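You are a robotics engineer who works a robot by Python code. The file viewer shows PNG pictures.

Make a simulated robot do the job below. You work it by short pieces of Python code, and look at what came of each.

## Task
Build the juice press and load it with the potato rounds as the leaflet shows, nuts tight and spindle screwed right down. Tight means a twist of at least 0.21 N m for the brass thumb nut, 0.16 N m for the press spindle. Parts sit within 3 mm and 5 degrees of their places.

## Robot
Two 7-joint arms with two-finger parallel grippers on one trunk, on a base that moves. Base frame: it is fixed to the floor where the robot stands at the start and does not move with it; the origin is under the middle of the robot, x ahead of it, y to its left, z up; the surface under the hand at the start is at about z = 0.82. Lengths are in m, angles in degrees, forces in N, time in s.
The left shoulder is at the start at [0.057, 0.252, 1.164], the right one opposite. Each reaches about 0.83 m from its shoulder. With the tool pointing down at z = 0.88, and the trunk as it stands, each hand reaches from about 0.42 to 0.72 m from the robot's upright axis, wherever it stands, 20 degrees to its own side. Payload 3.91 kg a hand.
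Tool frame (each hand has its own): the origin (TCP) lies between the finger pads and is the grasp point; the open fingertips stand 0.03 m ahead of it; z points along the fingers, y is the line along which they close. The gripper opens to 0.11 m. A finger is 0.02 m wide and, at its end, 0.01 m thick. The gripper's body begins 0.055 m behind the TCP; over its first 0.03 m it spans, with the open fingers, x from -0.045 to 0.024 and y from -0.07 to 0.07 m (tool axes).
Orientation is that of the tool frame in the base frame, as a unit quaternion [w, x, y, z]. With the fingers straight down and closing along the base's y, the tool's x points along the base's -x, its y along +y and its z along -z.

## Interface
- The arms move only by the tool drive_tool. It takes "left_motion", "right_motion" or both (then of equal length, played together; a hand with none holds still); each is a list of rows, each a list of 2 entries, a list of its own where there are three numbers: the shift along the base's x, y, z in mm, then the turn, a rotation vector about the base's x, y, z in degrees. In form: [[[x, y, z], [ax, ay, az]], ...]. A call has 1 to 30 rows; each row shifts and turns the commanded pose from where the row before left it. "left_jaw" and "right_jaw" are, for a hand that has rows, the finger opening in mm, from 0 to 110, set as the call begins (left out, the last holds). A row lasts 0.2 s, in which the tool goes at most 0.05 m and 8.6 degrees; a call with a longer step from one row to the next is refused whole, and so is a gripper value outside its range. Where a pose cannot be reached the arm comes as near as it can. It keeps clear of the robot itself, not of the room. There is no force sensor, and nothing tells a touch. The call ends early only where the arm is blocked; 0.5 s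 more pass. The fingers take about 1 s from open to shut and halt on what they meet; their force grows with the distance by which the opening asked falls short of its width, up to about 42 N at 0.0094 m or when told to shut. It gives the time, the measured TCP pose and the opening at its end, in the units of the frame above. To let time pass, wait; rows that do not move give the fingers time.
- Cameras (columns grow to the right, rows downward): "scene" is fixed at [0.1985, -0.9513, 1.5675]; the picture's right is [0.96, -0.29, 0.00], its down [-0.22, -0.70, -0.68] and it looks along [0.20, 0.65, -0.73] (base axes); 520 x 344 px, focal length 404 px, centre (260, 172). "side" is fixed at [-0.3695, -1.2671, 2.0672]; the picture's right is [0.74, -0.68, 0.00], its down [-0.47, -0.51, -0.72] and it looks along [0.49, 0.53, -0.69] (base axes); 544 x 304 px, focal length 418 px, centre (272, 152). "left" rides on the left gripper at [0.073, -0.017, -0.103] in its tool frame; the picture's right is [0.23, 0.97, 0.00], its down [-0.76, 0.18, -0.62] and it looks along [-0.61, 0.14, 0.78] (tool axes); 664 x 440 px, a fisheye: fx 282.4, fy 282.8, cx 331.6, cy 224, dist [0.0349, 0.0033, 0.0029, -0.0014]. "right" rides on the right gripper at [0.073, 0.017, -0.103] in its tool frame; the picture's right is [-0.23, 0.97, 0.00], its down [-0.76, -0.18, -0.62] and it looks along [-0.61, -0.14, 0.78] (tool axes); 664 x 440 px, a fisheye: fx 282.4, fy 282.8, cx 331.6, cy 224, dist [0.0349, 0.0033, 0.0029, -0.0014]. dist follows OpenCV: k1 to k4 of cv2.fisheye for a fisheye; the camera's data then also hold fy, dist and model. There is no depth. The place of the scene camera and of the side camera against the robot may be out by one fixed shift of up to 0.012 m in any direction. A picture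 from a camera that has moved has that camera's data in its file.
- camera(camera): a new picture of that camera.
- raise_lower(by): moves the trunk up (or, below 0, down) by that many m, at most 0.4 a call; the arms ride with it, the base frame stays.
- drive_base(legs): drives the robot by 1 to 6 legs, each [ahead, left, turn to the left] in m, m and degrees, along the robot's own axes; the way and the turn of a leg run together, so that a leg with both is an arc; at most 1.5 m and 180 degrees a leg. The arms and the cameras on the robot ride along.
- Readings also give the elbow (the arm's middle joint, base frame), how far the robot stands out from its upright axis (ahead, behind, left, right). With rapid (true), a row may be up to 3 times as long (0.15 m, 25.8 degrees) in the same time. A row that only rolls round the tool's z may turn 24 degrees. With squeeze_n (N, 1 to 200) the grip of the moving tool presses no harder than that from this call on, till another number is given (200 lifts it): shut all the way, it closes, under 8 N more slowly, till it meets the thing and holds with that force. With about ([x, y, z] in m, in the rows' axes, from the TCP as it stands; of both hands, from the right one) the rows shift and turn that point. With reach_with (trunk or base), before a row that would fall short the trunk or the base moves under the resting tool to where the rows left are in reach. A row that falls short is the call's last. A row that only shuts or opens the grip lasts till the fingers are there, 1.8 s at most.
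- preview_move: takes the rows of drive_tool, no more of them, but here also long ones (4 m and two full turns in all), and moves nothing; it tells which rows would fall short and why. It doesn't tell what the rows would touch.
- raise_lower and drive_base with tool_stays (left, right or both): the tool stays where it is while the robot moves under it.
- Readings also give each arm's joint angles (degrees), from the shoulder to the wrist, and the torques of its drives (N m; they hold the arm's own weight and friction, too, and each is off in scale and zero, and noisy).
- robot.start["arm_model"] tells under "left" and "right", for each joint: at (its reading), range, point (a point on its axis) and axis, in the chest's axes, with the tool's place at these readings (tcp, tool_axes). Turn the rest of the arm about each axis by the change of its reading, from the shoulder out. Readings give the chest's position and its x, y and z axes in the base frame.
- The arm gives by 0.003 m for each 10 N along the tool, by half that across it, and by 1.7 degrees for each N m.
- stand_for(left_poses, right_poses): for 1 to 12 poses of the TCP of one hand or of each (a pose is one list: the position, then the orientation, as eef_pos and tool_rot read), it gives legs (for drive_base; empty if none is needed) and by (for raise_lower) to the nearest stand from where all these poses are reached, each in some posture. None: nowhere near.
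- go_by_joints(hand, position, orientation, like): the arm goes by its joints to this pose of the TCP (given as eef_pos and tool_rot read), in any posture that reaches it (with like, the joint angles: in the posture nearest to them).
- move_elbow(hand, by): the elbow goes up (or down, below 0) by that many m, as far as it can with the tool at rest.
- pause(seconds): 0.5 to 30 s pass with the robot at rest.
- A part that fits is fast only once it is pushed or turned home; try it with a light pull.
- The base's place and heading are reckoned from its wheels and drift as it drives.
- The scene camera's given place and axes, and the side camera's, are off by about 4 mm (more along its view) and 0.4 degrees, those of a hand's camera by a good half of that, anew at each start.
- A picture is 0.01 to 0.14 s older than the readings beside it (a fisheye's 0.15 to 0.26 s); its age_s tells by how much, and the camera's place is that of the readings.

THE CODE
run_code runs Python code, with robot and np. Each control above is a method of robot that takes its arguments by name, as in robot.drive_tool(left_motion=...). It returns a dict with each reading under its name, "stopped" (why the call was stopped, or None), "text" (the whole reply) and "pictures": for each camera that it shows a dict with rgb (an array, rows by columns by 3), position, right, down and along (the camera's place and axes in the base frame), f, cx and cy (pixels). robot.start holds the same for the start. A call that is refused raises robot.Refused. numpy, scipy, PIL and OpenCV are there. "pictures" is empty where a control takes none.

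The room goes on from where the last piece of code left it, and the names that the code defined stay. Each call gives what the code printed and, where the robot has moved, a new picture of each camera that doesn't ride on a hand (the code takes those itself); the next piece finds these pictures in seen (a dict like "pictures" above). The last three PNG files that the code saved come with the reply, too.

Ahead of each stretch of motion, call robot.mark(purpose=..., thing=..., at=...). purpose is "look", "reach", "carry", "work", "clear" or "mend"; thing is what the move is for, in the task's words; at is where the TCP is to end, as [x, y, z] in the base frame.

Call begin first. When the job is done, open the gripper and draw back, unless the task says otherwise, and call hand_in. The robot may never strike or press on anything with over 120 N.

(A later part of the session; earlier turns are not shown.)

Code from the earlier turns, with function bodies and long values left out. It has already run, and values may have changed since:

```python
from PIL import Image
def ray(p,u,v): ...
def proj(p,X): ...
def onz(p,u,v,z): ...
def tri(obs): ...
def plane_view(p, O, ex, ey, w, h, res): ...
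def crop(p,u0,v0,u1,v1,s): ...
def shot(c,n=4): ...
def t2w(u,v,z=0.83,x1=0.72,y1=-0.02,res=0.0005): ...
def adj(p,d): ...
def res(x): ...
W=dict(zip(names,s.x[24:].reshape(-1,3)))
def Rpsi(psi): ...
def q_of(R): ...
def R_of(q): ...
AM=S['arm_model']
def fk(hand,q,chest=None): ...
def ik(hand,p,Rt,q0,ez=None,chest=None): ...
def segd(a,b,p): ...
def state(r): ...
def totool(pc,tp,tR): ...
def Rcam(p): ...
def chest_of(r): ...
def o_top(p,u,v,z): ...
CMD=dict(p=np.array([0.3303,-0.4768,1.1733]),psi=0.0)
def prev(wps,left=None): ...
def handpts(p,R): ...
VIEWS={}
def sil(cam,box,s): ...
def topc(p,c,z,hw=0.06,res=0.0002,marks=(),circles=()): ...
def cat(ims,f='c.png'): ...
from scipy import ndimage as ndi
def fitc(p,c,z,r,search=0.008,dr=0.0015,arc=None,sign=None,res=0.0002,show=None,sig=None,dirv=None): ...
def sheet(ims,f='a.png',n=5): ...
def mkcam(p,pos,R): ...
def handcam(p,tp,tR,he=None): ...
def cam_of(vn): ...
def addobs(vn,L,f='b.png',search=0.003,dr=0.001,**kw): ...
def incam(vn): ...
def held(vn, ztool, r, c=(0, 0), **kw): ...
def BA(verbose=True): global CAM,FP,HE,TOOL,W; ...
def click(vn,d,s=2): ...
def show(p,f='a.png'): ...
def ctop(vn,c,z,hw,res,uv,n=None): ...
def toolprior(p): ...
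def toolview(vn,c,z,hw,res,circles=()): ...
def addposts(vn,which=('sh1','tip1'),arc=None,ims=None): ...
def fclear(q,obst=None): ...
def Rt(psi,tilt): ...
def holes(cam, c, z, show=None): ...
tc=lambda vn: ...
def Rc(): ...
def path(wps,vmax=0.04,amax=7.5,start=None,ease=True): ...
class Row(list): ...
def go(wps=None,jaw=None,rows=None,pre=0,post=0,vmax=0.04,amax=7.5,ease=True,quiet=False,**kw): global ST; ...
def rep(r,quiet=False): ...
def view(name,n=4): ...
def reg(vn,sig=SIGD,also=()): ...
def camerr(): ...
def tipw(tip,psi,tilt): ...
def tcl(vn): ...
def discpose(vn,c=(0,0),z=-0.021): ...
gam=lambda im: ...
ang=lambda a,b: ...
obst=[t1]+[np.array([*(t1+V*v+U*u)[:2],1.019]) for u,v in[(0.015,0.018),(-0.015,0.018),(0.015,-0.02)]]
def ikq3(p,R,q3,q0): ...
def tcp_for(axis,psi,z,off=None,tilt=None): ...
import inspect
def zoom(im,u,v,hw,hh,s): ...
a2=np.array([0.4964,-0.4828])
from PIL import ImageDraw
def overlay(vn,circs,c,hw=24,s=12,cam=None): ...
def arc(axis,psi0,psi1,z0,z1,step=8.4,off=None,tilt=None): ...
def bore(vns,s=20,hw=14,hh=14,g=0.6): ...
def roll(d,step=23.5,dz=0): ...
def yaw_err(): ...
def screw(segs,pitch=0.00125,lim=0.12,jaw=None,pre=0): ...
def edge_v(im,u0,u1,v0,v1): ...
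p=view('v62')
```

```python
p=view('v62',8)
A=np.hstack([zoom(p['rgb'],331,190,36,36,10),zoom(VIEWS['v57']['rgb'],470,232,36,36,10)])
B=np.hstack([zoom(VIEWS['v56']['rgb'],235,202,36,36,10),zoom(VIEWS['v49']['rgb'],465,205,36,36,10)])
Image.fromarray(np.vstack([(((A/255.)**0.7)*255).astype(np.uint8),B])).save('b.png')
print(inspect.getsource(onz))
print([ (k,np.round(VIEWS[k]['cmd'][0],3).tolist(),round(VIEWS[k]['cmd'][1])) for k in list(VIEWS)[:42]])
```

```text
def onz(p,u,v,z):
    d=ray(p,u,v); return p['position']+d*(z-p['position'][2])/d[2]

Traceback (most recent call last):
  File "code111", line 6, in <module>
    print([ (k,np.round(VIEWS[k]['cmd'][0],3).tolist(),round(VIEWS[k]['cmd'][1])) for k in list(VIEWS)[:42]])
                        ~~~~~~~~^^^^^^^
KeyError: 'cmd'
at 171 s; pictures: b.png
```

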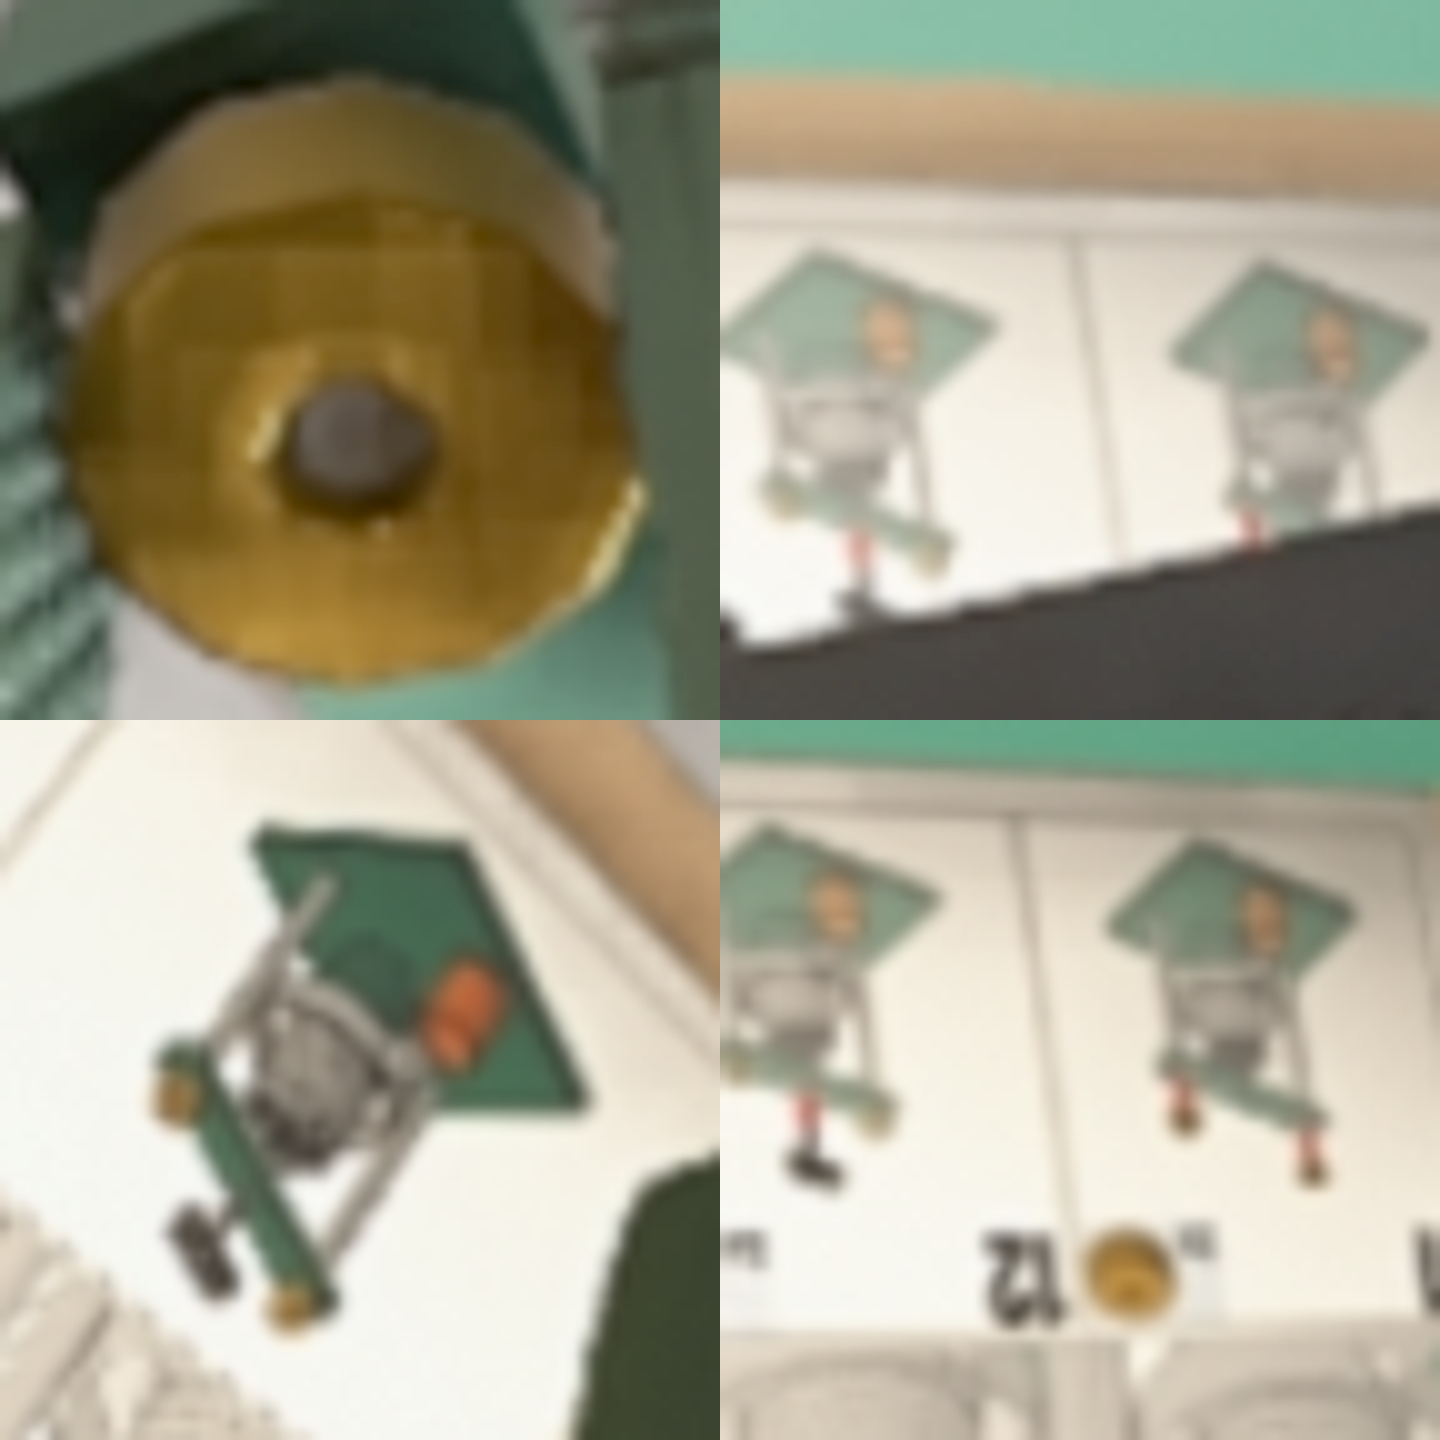

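```python
nb=np.array([0.5912,-0.2756,0.833]);ims=[]
L=shot('left',6);S=shot('scene',6);D=shot('side',6)
for nm,cm in [('left',L),('scene',S),('side',D)]+[(v,cam_of(v)) for v in ('v48','v55','v56','v57','v62')]:
    u,v=proj(cm,nb);print(nm,round(u),round(v))
    im=Image.fromarray(cm['rgb']).crop((int(u)-25,int(v)-25,int(u)+25,int(v)+25)).resize((350,350),Image.BICUBIC);ims.append(np.array(im))
Image.fromarray(np.vstack([np.hstack(ims[:4]),np.hstack(ims[4:])])).save('b.png');show(L)
```

```text
left 102 173
scene 327 149
side 280 138
v48 479 120
v55 160 -61
v56 360 211
v57 491 158
v62 366 247
at 171 s; pictures: b.png, a.png
```

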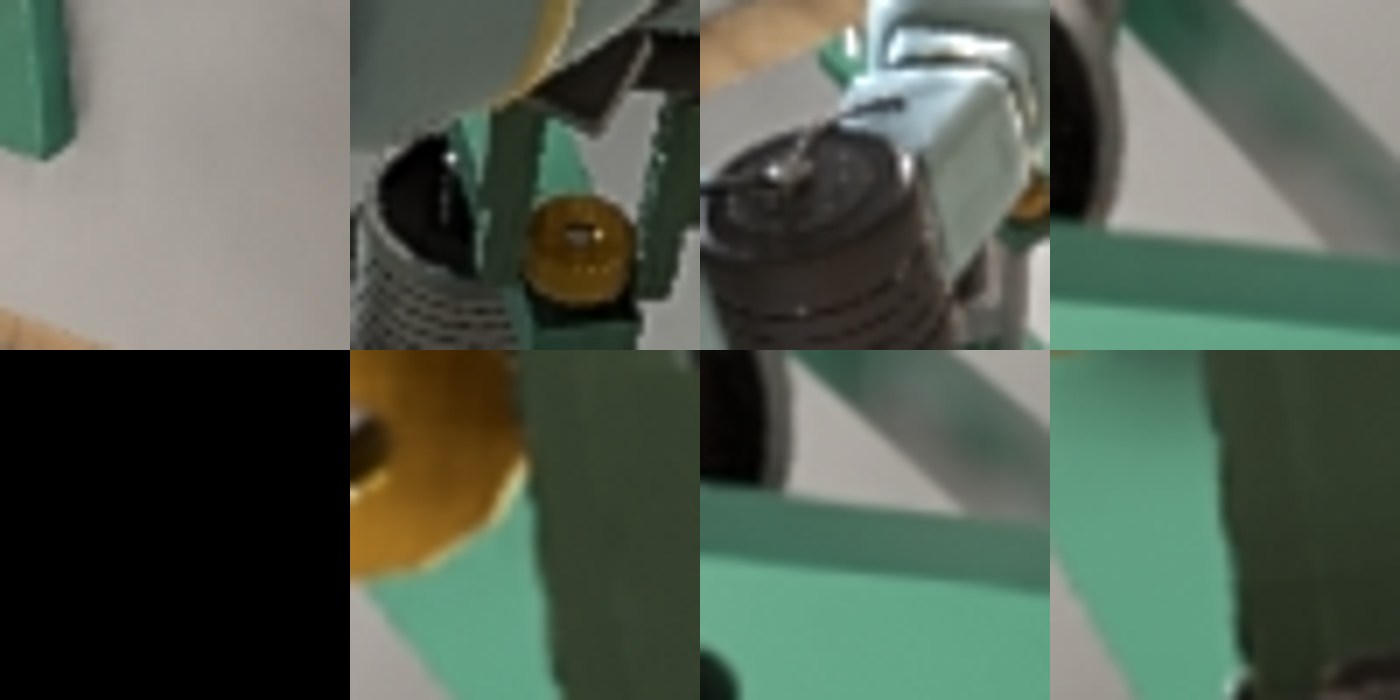

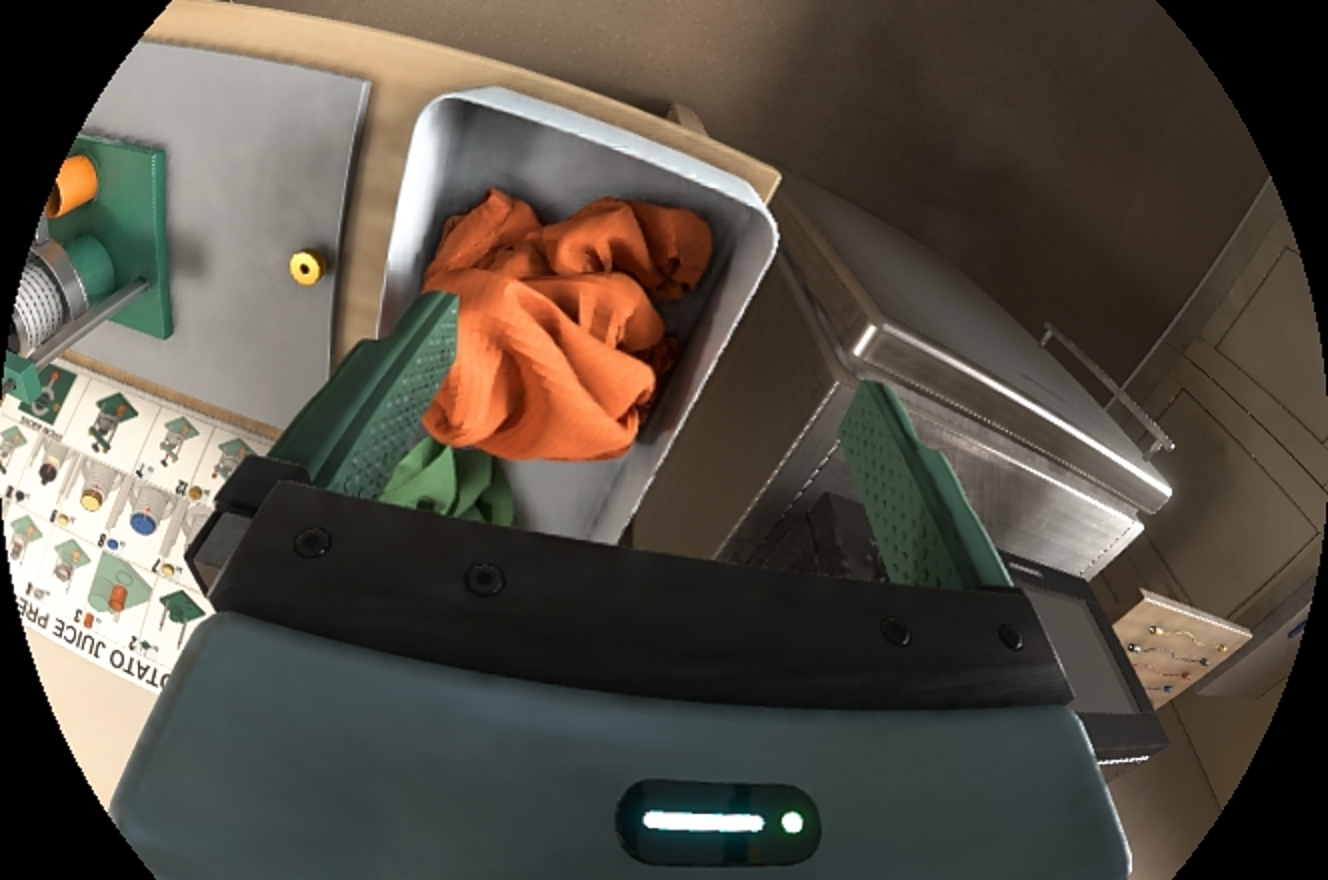

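```python
robot.mark(purpose='reach',thing='brass thumb nut',at=[a2[0],a2[1],1.0527])
go(rows=roll(300,dz=1.0527-CMD['p'][2]),jaw=39,pre=2,post=1)
p=view('v63')
def gapm(vns):
  for vn in vns:
    cm=handcam(VIEWS[vn],np.zeros(3),Rpsi(0));im=VIEWS[vn]['rgb']
    vb=edge_v(im,300,316,149,161)
    c,rr,_=held(vn,0.016,0.0147,c=(0,0),search=0.003,dr=0.0008,res=0.0001)
    Xb=onz(cm,308,vb,-0.036)
    print(vn,round(vb,2),np.round(Xb*1000,2),np.round(c*1000,2),round(rr*1000,2),'nut-beam x',round((-c[0]-Xb[0])*1000,2))
gapm(('v57','v59','v61','v63'))
Image.fromarray(np.hstack([zoom(VIEWS[v]['rgb'],331,180,40,50,6) for v in ('v59','v61','v63')])).save('b.png')
```

```text
t 175.0 cmd [ 0.4964 -0.4828  1.0527] 5.0 0.0 err mm [-1.1  1.   1. ] deg [ 0.2 -0.1  0.4] open 0.0386 
  q [135.2, 64.9, -104.3, 100.0, -80.2, 93.3, -151.2] tq [13.46, -3.82, 7.77, -0.66, -0.21, -0.32, -0.12] elb [0.2255, -0.6315, 1.2194] chest z 1.1731
v57 153.09 [-17.52  -7.76 -36.  ] [ 0.16 -0.11] 14.56 nut-beam x 17.36
v59 155.42 [-16.2   -8.13 -36.  ] [-0.96 -0.81] 14.71 nut-beam x 17.16
v61 155.56 [-16.12  -8.15 -36.  ] [0.13 0.05] 14.63 nut-beam x 15.99
v63 157.93 [-14.77  -8.52 -36.  ] [-0.49 -0.75] 14.73 nut-beam x 15.26
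at 175 s; pictures: scene, side, b.png
```

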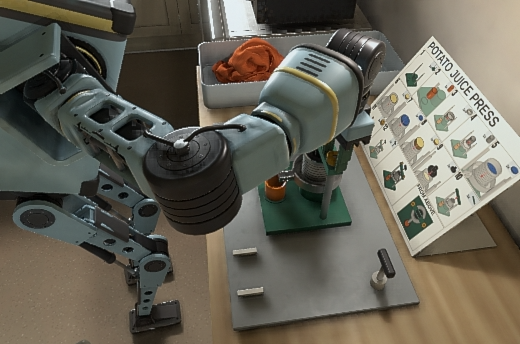

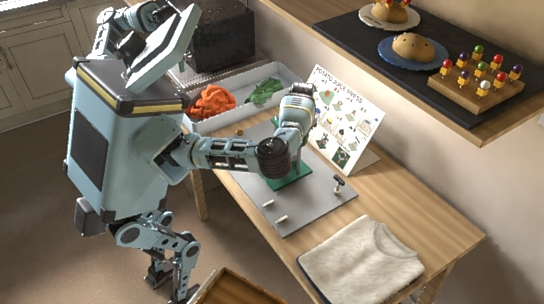

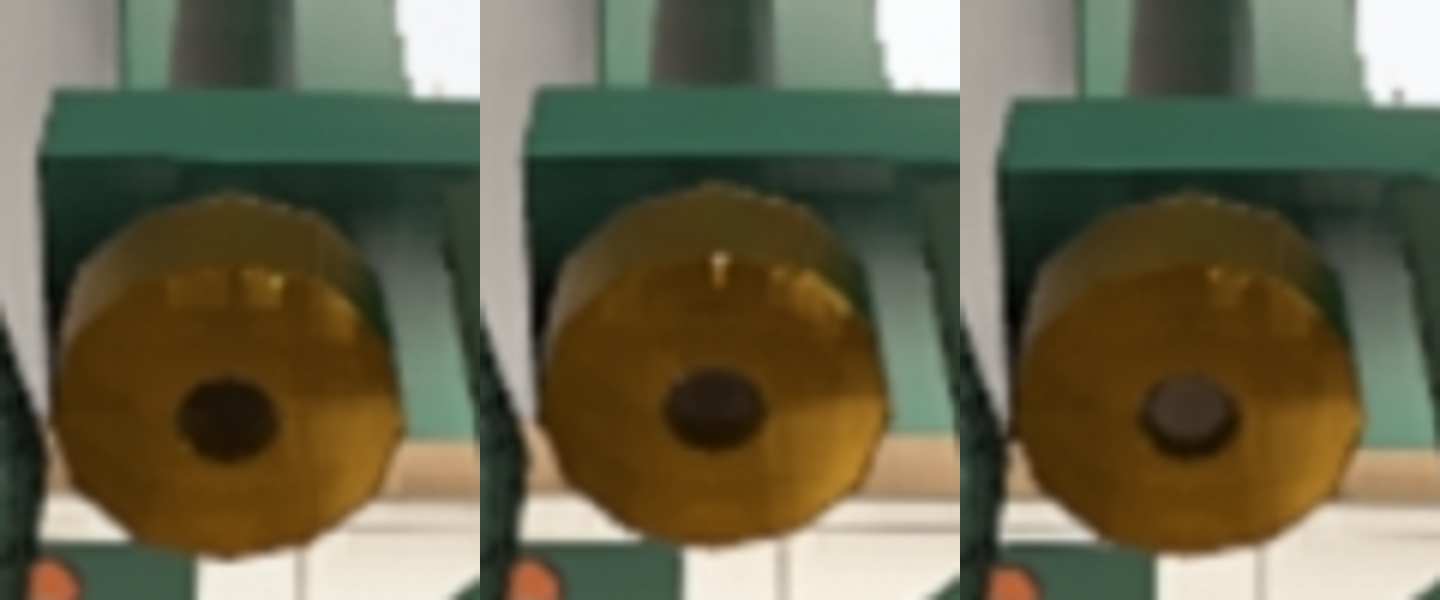

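```python
robot.mark(purpose='work',thing='brass thumb nut',at=[a2[0],a2[1],1.0517])
hit=screw([70,70,70,45,45],pitch=0.00125,jaw=25,pre=3)
p=view('v64');show(p)
```

```text
t 176.9 psi -65.0 T7 -0.1 yaw err -0.19 open 0.0286 err [-0.8  0.9  0.9] tq [13.4, -4.84, 7.94, -1.68, -0.23, -0.12] q7 -80.6
t 178.0 psi -135.0 T7 -0.04 yaw err -0.23 open 0.0286 err [ 0.4  0.1 -0.3] tq [13.04, -4.98, 7.65, -0.82, 0.21, -0.01] q7 -10.8
t 179.1 psi -205.0 T7 -0.02 yaw err -0.18 open 0.0286 err [ 0.1 -0.6  0.4] tq [13.34, -5.16, 7.63, -0.85, 0.1, 0.11] q7 58.6
t 179.8 psi -250.0 T7 0.11 yaw err 0.46 open 0.0287 err [-0.4 -0.7  0.4] tq [13.27, -5.14, 7.36, -1.09, 0.11, 0.17] q7 103.0
t 181.1 psi -295.0 T7 0.06 yaw err -0.0 open 0.0289 err [ 0.9 -0.8  0.5] tq [14.82, -6.23, 8.23, -2.06, -0.27, -0.24] q7 148.1
at 181 s; pictures: scene, side, a.png
```

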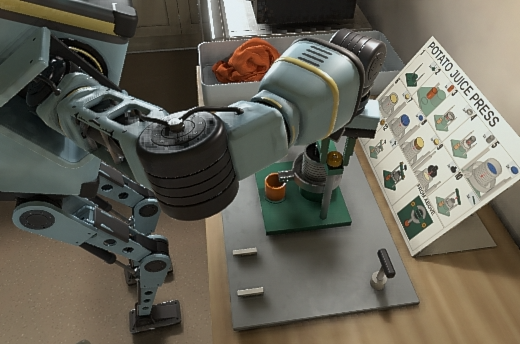

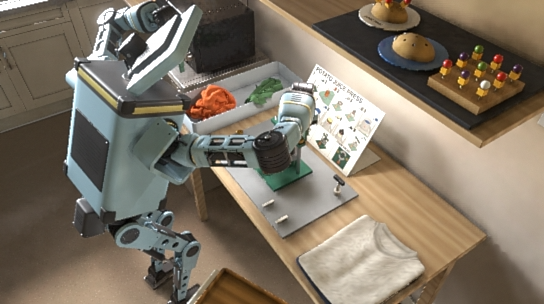

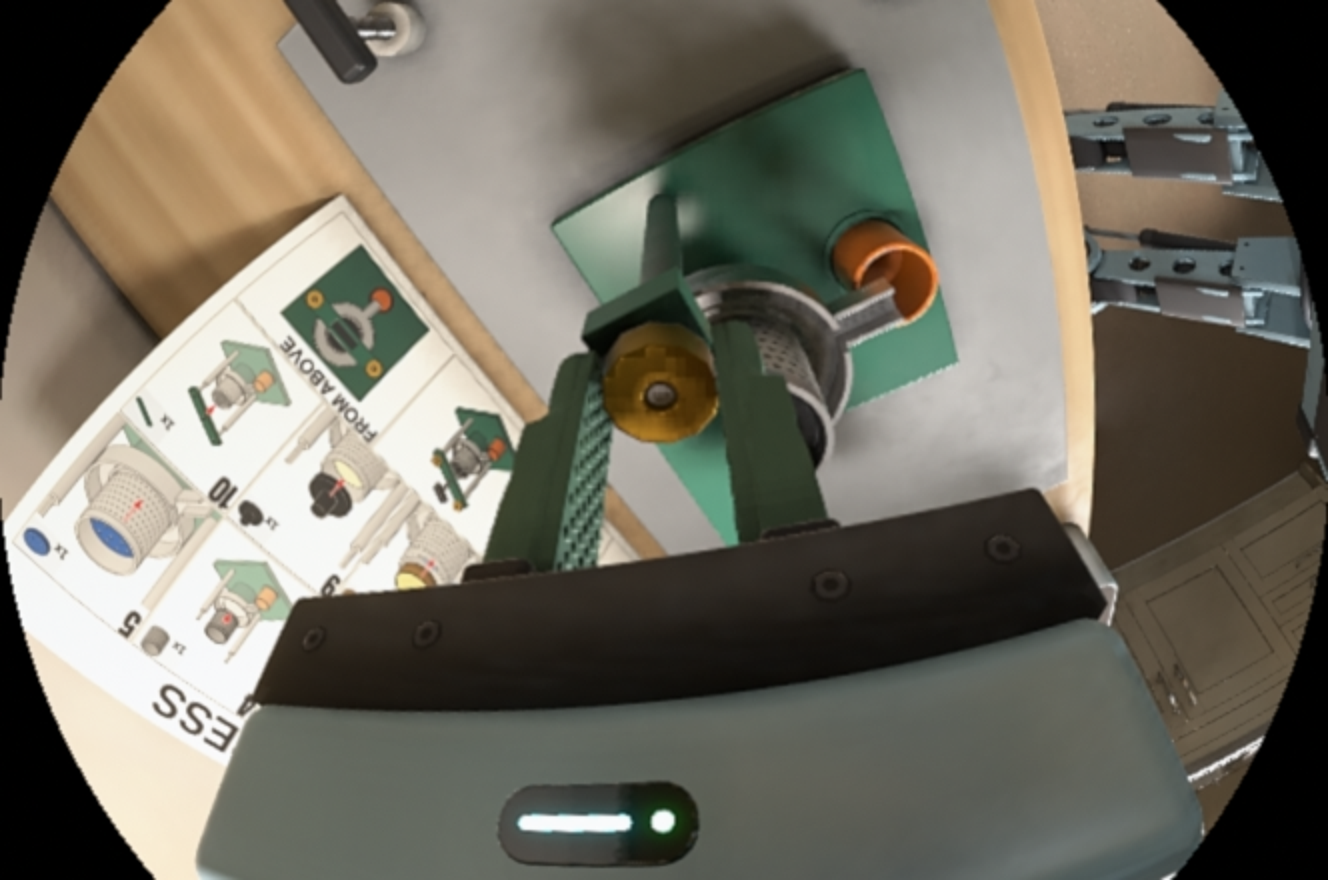

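```python
r=robot.pause(seconds=0.5);ST=r;rep(r)
p=view('v64',8)
def nutphase(vn,z=0.0165,show=None):
    c,rr,_=held(vn,z,0.0147,c=(0,0),search=0.003,dr=0.0008,res=0.0001)
    cm=handcam(VIEWS[vn],np.zeros(3),Rpsi(0));C=np.array([-c[0],c[1],-z])
    f=np.sqrt(VIEWS[vn]['rgb'].astype(float)+4)
    ang=np.radians(np.arange(-80,81,2.));rs=np.arange(0.0125,0.0170,0.00005)
    R=[]
    for t in ang:
        P=proj(cm,C+np.c_[rs*np.cos(t),rs*np.sin(t),0*rs])
        v=np.stack([ndi.map_coordinates(f[...,k],[P[:,1],P[:,0]],order=3,prefilter=False) for k in range(3)],1)
        y=v[:,0]-v[:,2]
        g=-np.gradient(ndi.gaussian_filter1d(y,3));R.append(rs[g.argmax()])
    R=np.array(R);best=[]
    for ph in np.arange(-15,15,0.5):
        d=(np.degrees(ang)-ph+15)%30-15
        A=np.c_[1/np.cos(np.radians(d)),np.cos(ang),np.sin(ang),np.cos(2*ang),np.sin(2*ang)]
        w=np.ones(len(R))
        for _ in range(4):
            x=np.linalg.lstsq(A*w[:,None],R*w,rcond=None)[0];e=R-A@x;w=1/np.sqrt(1+(e/0.00015)**2)
        best.append((np.sum(np.log1p((e/0.00015)**2)),ph))
    best.sort();return best[0][1],round(best[0][0],1),round(best[-1][0],1)
for vn in ('v57','v58','v60','v62','v63','v64'): print(vn,nutphase(vn))
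ims=[held(vn,0.0165,0.0147,c=(0,0),search=0.003,dr=0.0008,res=0.0001)[2] for vn in ('v62','v64')]
Image.fromarray(np.hstack(ims)).resize((1200,600),Image.BICUBIC).save('b.png')
```

```text
t 181.6 cmd [ 0.4964 -0.4828  1.0517] -295.0 0.0 err mm [ 0.9 -0.8  0.5] deg [-0.2 -0.1 -0. ] open 0.0289 
  q [146.8, 63.0, -118.5, 100.0, -76.0, 88.6, 148.1] tq [14.68, -6.44, 8.49, -2.44, -0.07, -0.29, -0.09] elb [0.2236, -0.6251, 1.2434] chest z 1.1693
v57 (np.float64(0.0), np.float64(38.8), np.float64(102.9))
v58 (np.float64(0.5), np.float64(27.3), np.float64(94.3))
v60 (np.float64(-0.5), np.float64(22.9), np.float64(101.8))
v62 (np.float64(0.5), np.float64(39.8), np.float64(99.0))
v63 (np.float64(0.0), np.float64(39.7), np.float64(90.6))
v64 (np.float64(10.5), np.float64(74.8), np.float64(101.9))
at 182 s; pictures: scene, side, b.png
```

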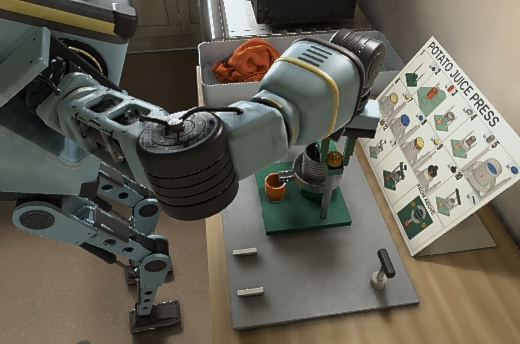

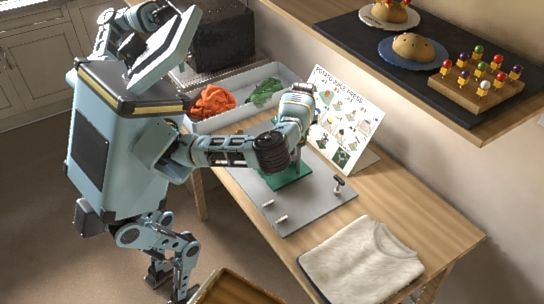

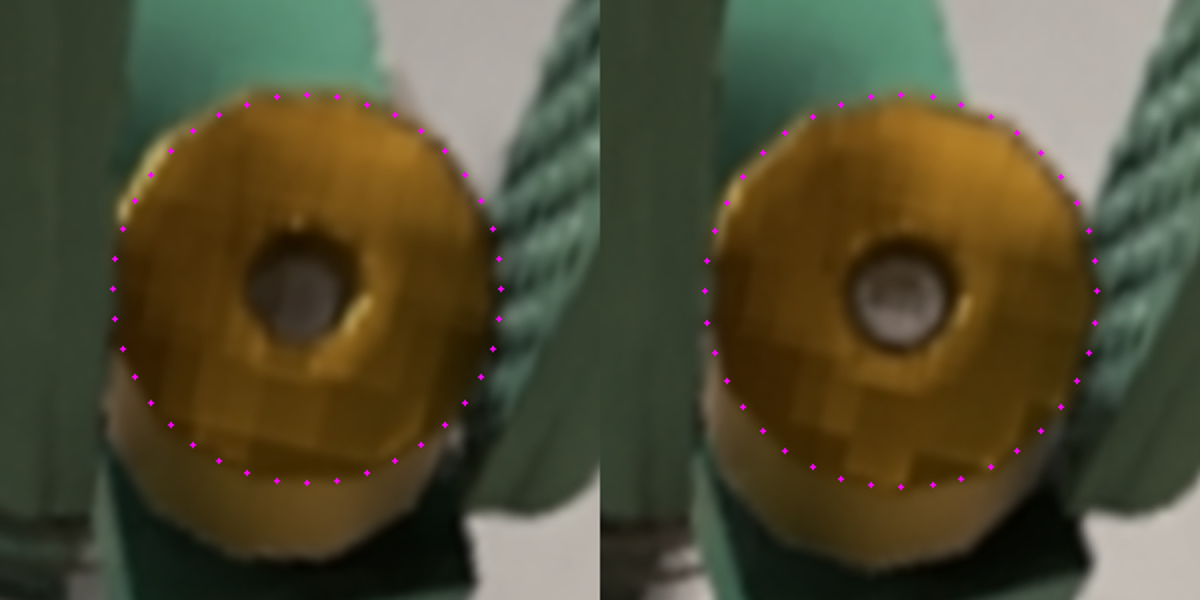

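```python
robot.mark(purpose='work',thing='brass thumb nut',at=CMD['p'].tolist())
go(rows=roll(42,dz=0.0006),jaw=37,pre=2,post=1)
p=view('v65');ph=nutphase('v65');print(ph)
ims=[held(vn,0.0175,0.0147,c=(0,0),search=0.003,dr=0.0008,res=0.0001)[2] for vn in ('v65',)]
Image.fromarray(np.hstack(ims)).resize((600,600),Image.BICUBIC).save('b.png')
```

```text
t 183.8 cmd [ 0.4964 -0.4828  1.0523] -253.0 0.0 err mm [-1.2 -1.2  0.9] deg [-0.1  0.1 -0. ] open 0.0373 
  q [144.0, 63.6, -115.2, 99.9, -77.1, 89.8, 106.4] tq [14.49, -5.21, 7.76, -1.67, -0.34, -0.15, -0.1] elb [0.2237, -0.6275, 1.2383] chest z 1.171
(np.float64(-1.0), np.float64(97.0), np.float64(127.7))
at 184 s; pictures: scene, side, b.png
```

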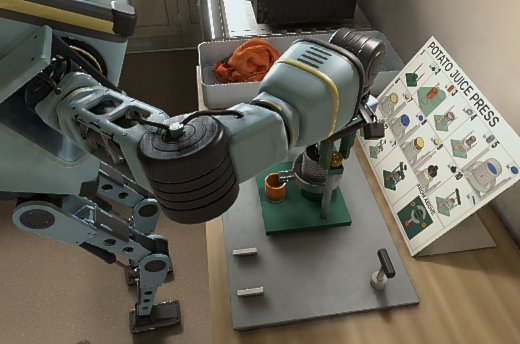

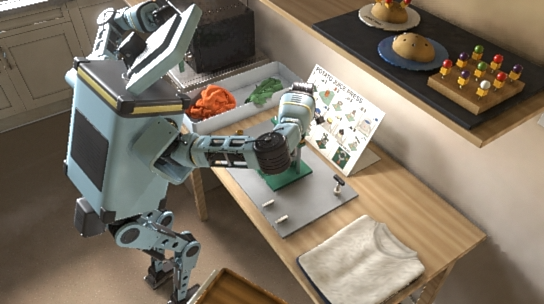

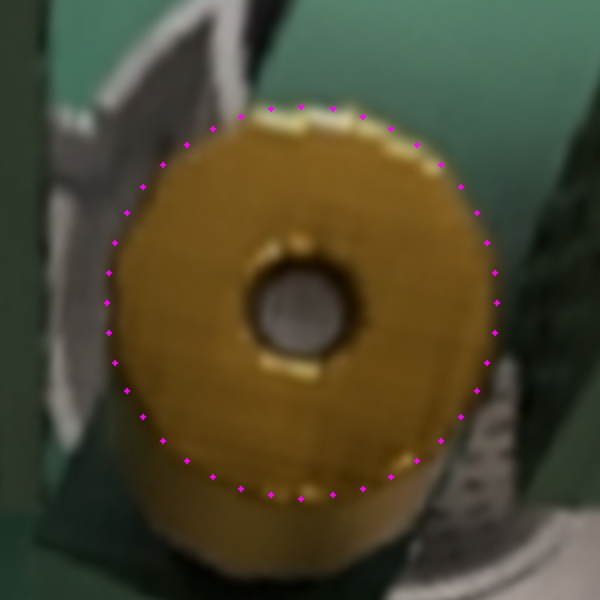

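```python
hit=screw([4]*8,pitch=0.00125,lim=0.27,jaw=0,pre=3)
p=view('v66');print(nutphase('v66'));show(p)
```

```text
t 185.3 psi -257.0 T7 0.35 yaw err 1.06 open 0.0283 err [-0.5  0.1  2.2] tq [13.96, -5.23, 7.45, -2.17, -0.21, 0.19] q7 109.3
(np.float64(2.0), np.float64(80.5), np.float64(102.3))
at 185 s; pictures: scene, side, a.png
```

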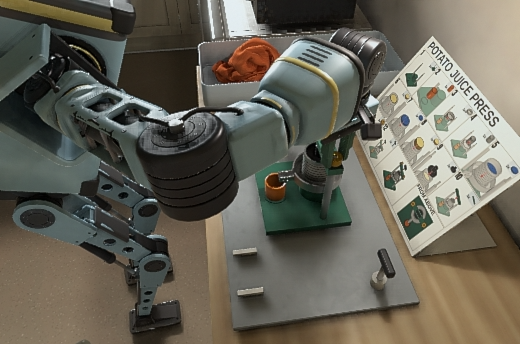

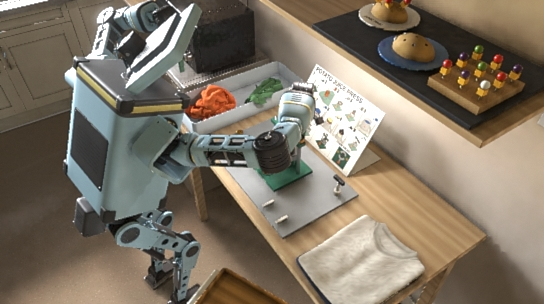

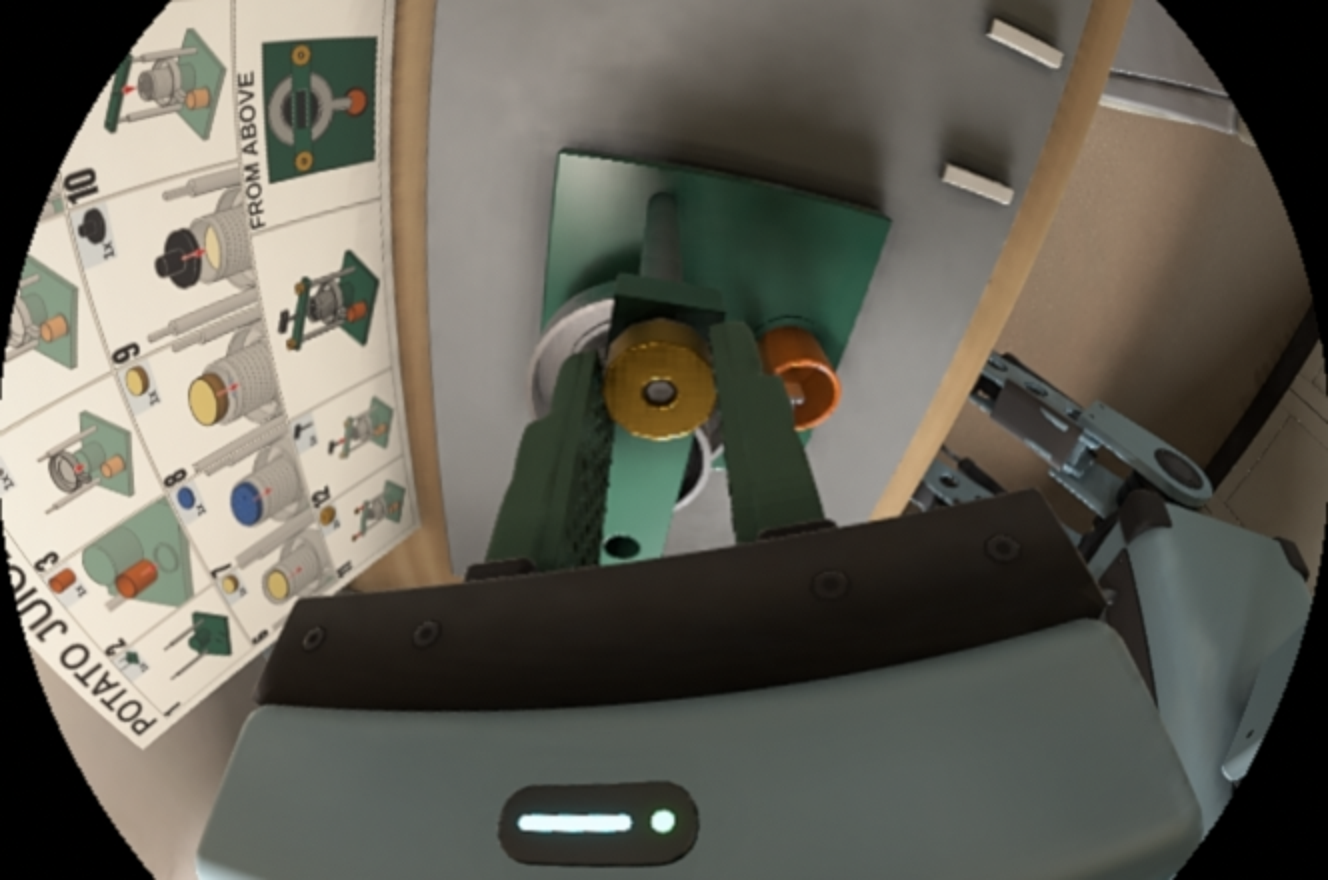

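```python
print(obst)
nA=W['nutA']
def path2(wps,vmax=0.04,amax=23,**k):
    return path(wps,vmax=vmax,amax=amax/1.1,**k)
rows=path2([(a2[0],a2[1],1.085,-250),(0.49,-0.42,1.105,-190),(0.485,-0.22,1.085,-60),(nA[0],nA[1],0.97,15),(nA[0],nA[1],0.895,22.3)],vmax=0.035)
print(len(rows));print(np.round([r[0]+r[1] for r in rows],1))
print(robot.preview_move(right_motion=[list(x) for x in rows])['text'])
```

```text
[array([ 0.5213, -0.3295,  1.035 ]), array([ 0.539 , -0.3141,  1.019 ]), array([ 0.5094, -0.3093,  1.019 ]), array([ 0.5329, -0.3516,  1.019 ])]
18
[[  0.    0.   19.2   0.    0.    2.7]
 [ -1.1   8.3  23.    0.    0.   17.1]
 [ -2.6  22.6   7.2   0.    0.   20.9]
 [ -2.3  25.2   3.1   0.    0.   20.9]
 [ -1.3  26.9  -0.1   0.    0.   20.9]
 [ -1.1  31.1  -1.3   0.    0.   20.9]
 [ -1.   33.7  -2.3   0.    0.   20.9]
 [ -0.9  34.7  -3.3   0.    0.   20.8]
 [ -0.6  34.3  -4.3   0.    0.   20.9]
 [ -0.4  31.9  -5.4   0.    0.   20.9]
 [  0.1  28.   -8.7   0.    0.   20.9]
 [  0.6  26.7 -20.4   0.    0.   20.7]
 [  0.8  22.7 -26.5   0.    0.   18.4]
 [  0.7  17.3 -30.3   0.    0.   15.4]
 [  0.4   7.7 -33.8   0.    0.   10.2]
 [  0.    0.  -35.    0.    0.    4.9]
 [  0.    0.  -28.    0.    0.    2. ]
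 [  0.    0.  -10.5   0.    0.    0.2]]
every row is in reach
at 185 s; pictures: scene, side
```

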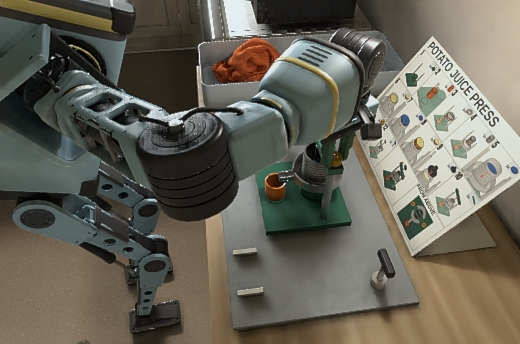

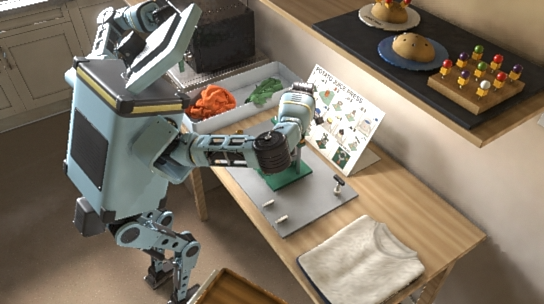

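```python
CH=chest_of(ST)
q0=np.array(ST['right_joint angles'],float);q0[6]=-140
ob=obst+[np.array([0.4964,-0.4828,1.036]),np.array([0.475,-0.40,0.973])]
for z in (0.97,0.8665):
  for q3 in (-80,-95,-110,-125):
    q,e=ikq3(np.array([nA[0],nA[1],z]),Rpsi(22.3),q3,q0);print(z,q3,np.round(q),round(e,2),np.round(fk('right',q,CH)[2][3],3),fclear(q,ob))
print(AM['right']['range'])
```

```text
0.97 -80 [ 105.   19.  -80.   97.  -98.   98. -126.] 0.0 [ 0.388 -0.421  1.121] [78, 99, 84, 98, 72, 88]
0.97 -95 [ 117.   19.  -95.   97.  -87.   86. -125.] 0.0 [ 0.39  -0.423  1.181] [106, 120, 107, 133, 107, 150]
0.97 -110 [ 129.   17. -110.   97.  -77.   73. -127.] 0.0 [ 0.384 -0.411  1.241] [130, 145, 133, 158, 167, 211]
0.97 -125 [ 140.   11. -125.   97.  -64.   61. -132.] 0.0 [ 0.37  -0.381  1.299] [157, 166, 156, 185, 239, 238]
0.8665 -80 [  92.   18.  -80.   93. -111.   94. -130.] 0.0 [ 0.369 -0.416  1.047] [43, 53, 26, 64, 54, 35]
0.8665 -95 [ 103.   18.  -95.   93. -101.   82. -126.] 0.0 [ 0.385 -0.419  1.103] [44, 56, 34, 69, 55, 72]
0.8665 -110 [ 115.   16. -110.   93.  -90.   70. -125.] 0.0 [ 0.394 -0.407  1.161] [60, 69, 52, 90, 91, 124]
0.8665 -125 [ 126.   10. -125.   93.  -78.   57. -127.] 0.0 [ 0.394 -0.378  1.218] [83, 92, 77, 113, 154, 165]
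[[-66.0, 170.0], [-23.0, 147.0], [-147.0, 147.0], [2.0, 144.0], [-164.0, 164.0], [-115.0, 115.0], [-172.0, 172.0]]
at 185 s; pictures: none, as the robot has not moved
```

```python
rows=path2([(a2[0],a2[1],1.085,-250),(0.49,-0.42,1.105,-190),(0.485,-0.22,1.085,-60),(nA[0],nA[1],0.98,15),(nA[0],nA[1],0.91,22.3)],vmax=0.035)
robot.mark(purpose='reach',thing='brass thumb nut',at=[nA[0],nA[1],0.91])
try:
    go(rows=rows,jaw=45,pre=2,post=2)
    print(fclear(np.array(ST['right_joint angles']),ob))
    p=view('v67');show(p)
except robot.Refused as e: print('REFUSED',e)
```

```text
REFUSED row 4 steps farther than a row can; nothing moved
at 185 s; pictures: scene, side
```

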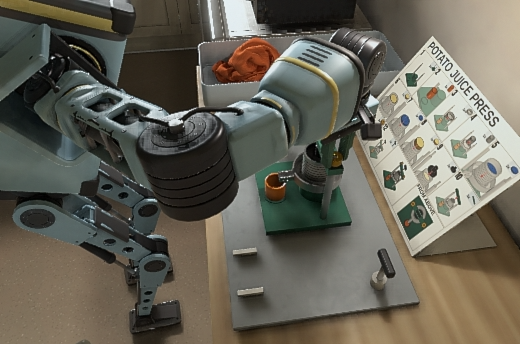

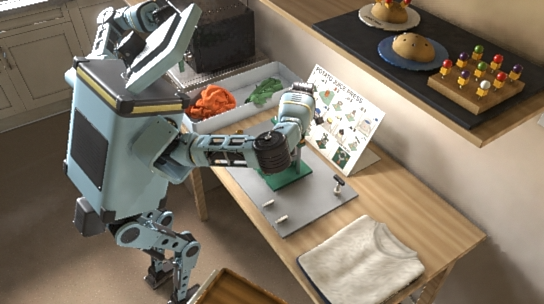

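```python
rows=path([(a2[0],a2[1],1.085,-245),(0.49,-0.42,1.105,-220),(0.485,-0.22,1.085,-160),(nA[0],nA[1],0.98,-118),(nA[0],nA[1],0.905,-97.7)],vmax=0.035,amax=7.7)
print(len(rows),robot.preview_move(right_motion=[list(x) for x in rows])['text'])
robot.mark(purpose='reach',thing='brass thumb nut',at=[nA[0],nA[1],0.905])
go(rows=rows,jaw=45,pre=2,post=2)
print(fclear(np.array(ST['right_joint angles']),ob))
p=view('v67');show(p)
```

```text
22 every row is in reach
t 191.0 cmd [ 0.4877 -0.1316  0.905 ] -97.7 0.0 err mm [-1.3 -0.1 -1.1] deg [-0.1 -0.2  0.1] open 0.0452 
  q [118.1, 17.3, -107.0, 95.7, -87.7, 73.9, -4.8] tq [17.93, -0.39, 7.59, -0.46, -0.34, -0.35, -0.05] elb [0.3947, -0.4137, 1.1811] chest z 1.1724
[81, 92, 77, 110, 107, 148]
at 191 s; pictures: scene, side, a.png
```

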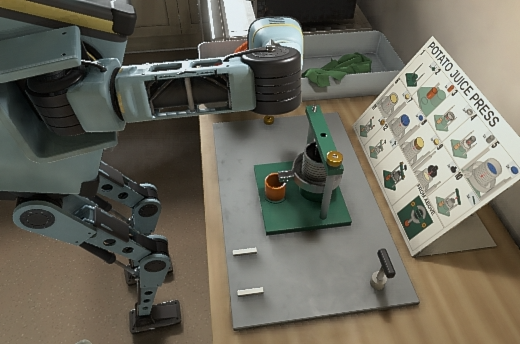

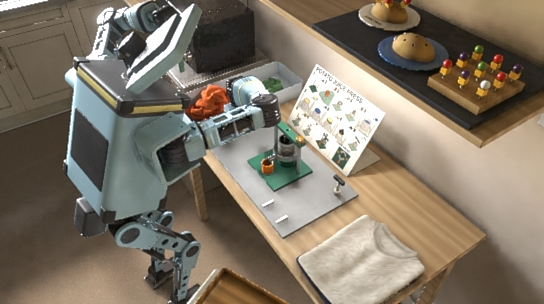

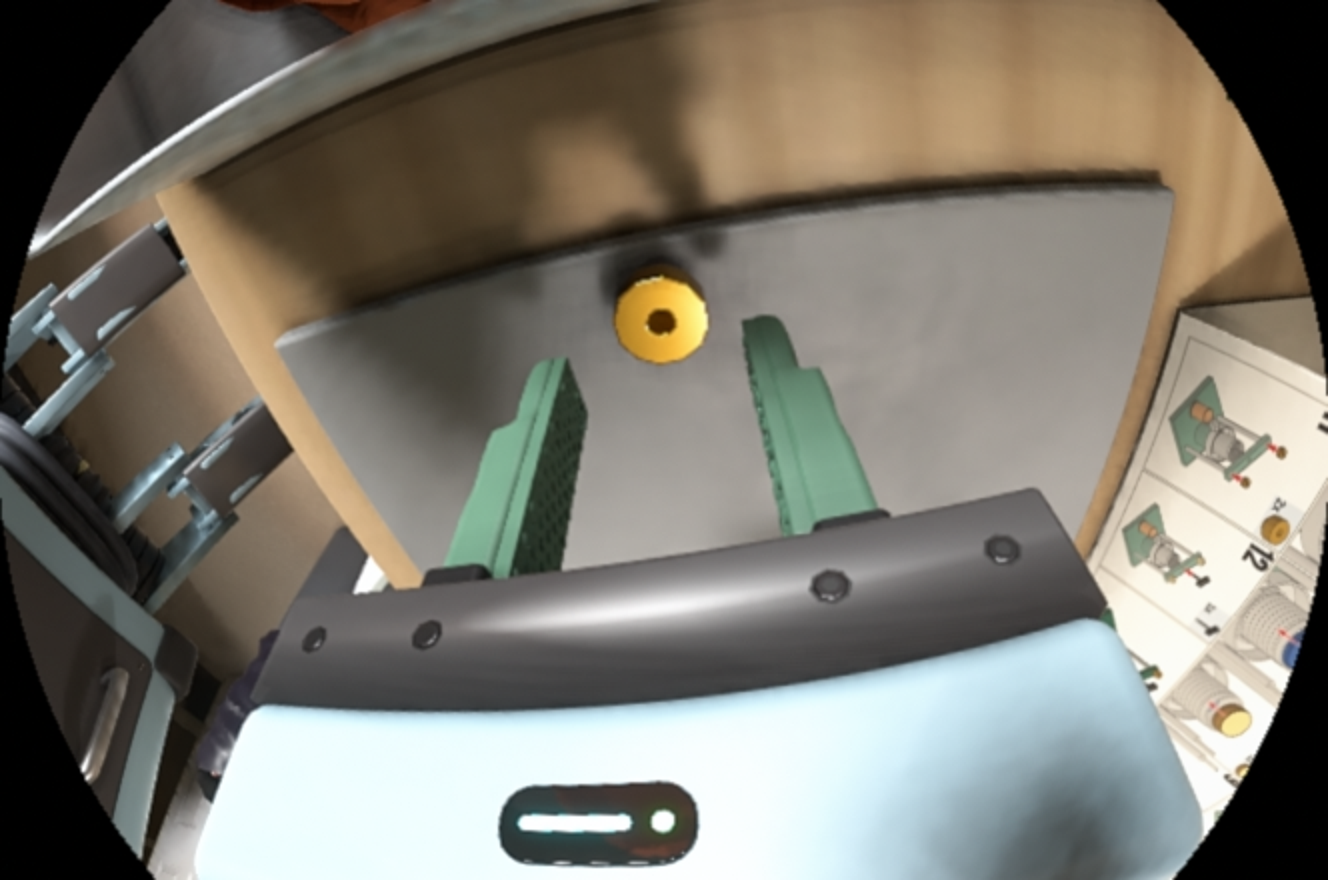

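```python
for z in (0.0545,0.0565):
    c,rr,im=held('v67',z,0.0147,c=(0,0),search=0.003,dr=0.0008,res=0.0001);print(z,np.round(c*1000,2),round(rr*1000,2))
print(nutphase('v67',0.0555))
S=shot('scene',8)
im=Image.fromarray(S['rgb']).crop((230,90,420,300)).resize((950,1050),Image.BICUBIC);d=ImageDraw.Draw(im)
for n in ('bNL','bNR','bFL','bFR','tip1','tip2','bh','spin','matNL','matFL','nutA'):
    u,v=proj(S,W[n]);X=(u-230+.5)*5;Y=(v-90+.5)*5;d.ellipse((X-3,Y-3,X+3,Y+3),outline='red')
im.save('b.png')
```

```text
0.0545 [2.1  0.27] 14.45
0.0565 [1.16 0.03] 14.64
(np.float64(1.5), np.float64(18.7), np.float64(88.5))
at 191 s; pictures: b.png
```

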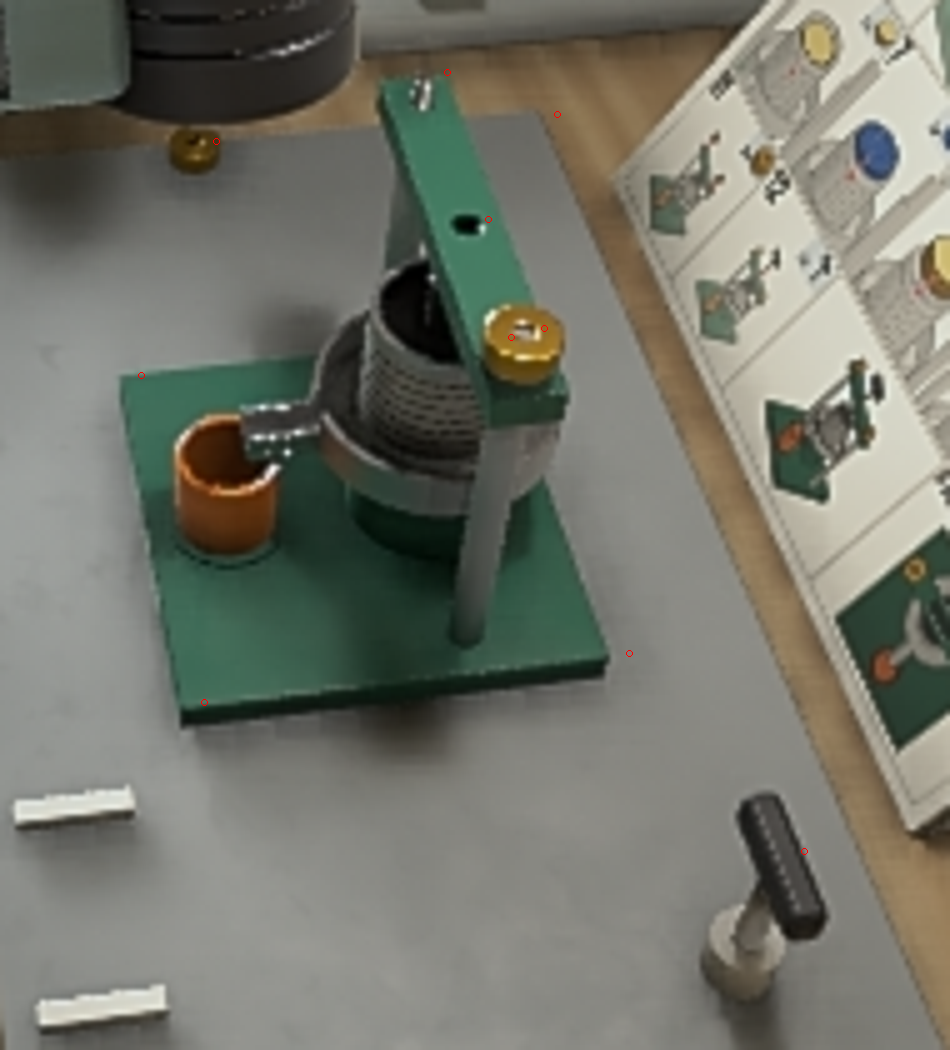

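```python
gA=np.array([nA[0]+0.0002,nA[1]+0.0011])
robot.mark(purpose='reach',thing='brass thumb nut',at=[gA[0],gA[1],0.867])
go([(gA[0],gA[1],0.867,-96.2)],vmax=0.016,jaw=38,post=2)
p=view('v68')
for z in (0.0165,0.0185):
    c,rr,im=held('v68',z,0.0147,c=(0,0),search=0.003,dr=0.0008,res=0.0001);print(z,np.round(c*1000,2),round(rr*1000,2))
print(nutphase('v68',0.0175));show(p)
```

```text
t 192.3 cmd [ 0.4879 -0.1305  0.867 ] -96.2 0.0 err mm [ 0.7 -0.9 -0.1] deg [-0.1 -0.1 -0.3] open 0.0384 
  q [115.3, 16.0, -109.9, 93.5, -90.1, 70.5, -6.2] tq [17.89, -0.77, 7.65, -0.29, -0.28, -0.26, -0.09] elb [0.3949, -0.4073, 1.1577] chest z 1.171
0.0165 [ 1.36 -0.56] 14.35
0.0185 [ 0.12 -0.89] 14.59
(np.float64(0.0), np.float64(10.1), np.float64(84.0))
at 192 s; pictures: scene, side, a.png
```

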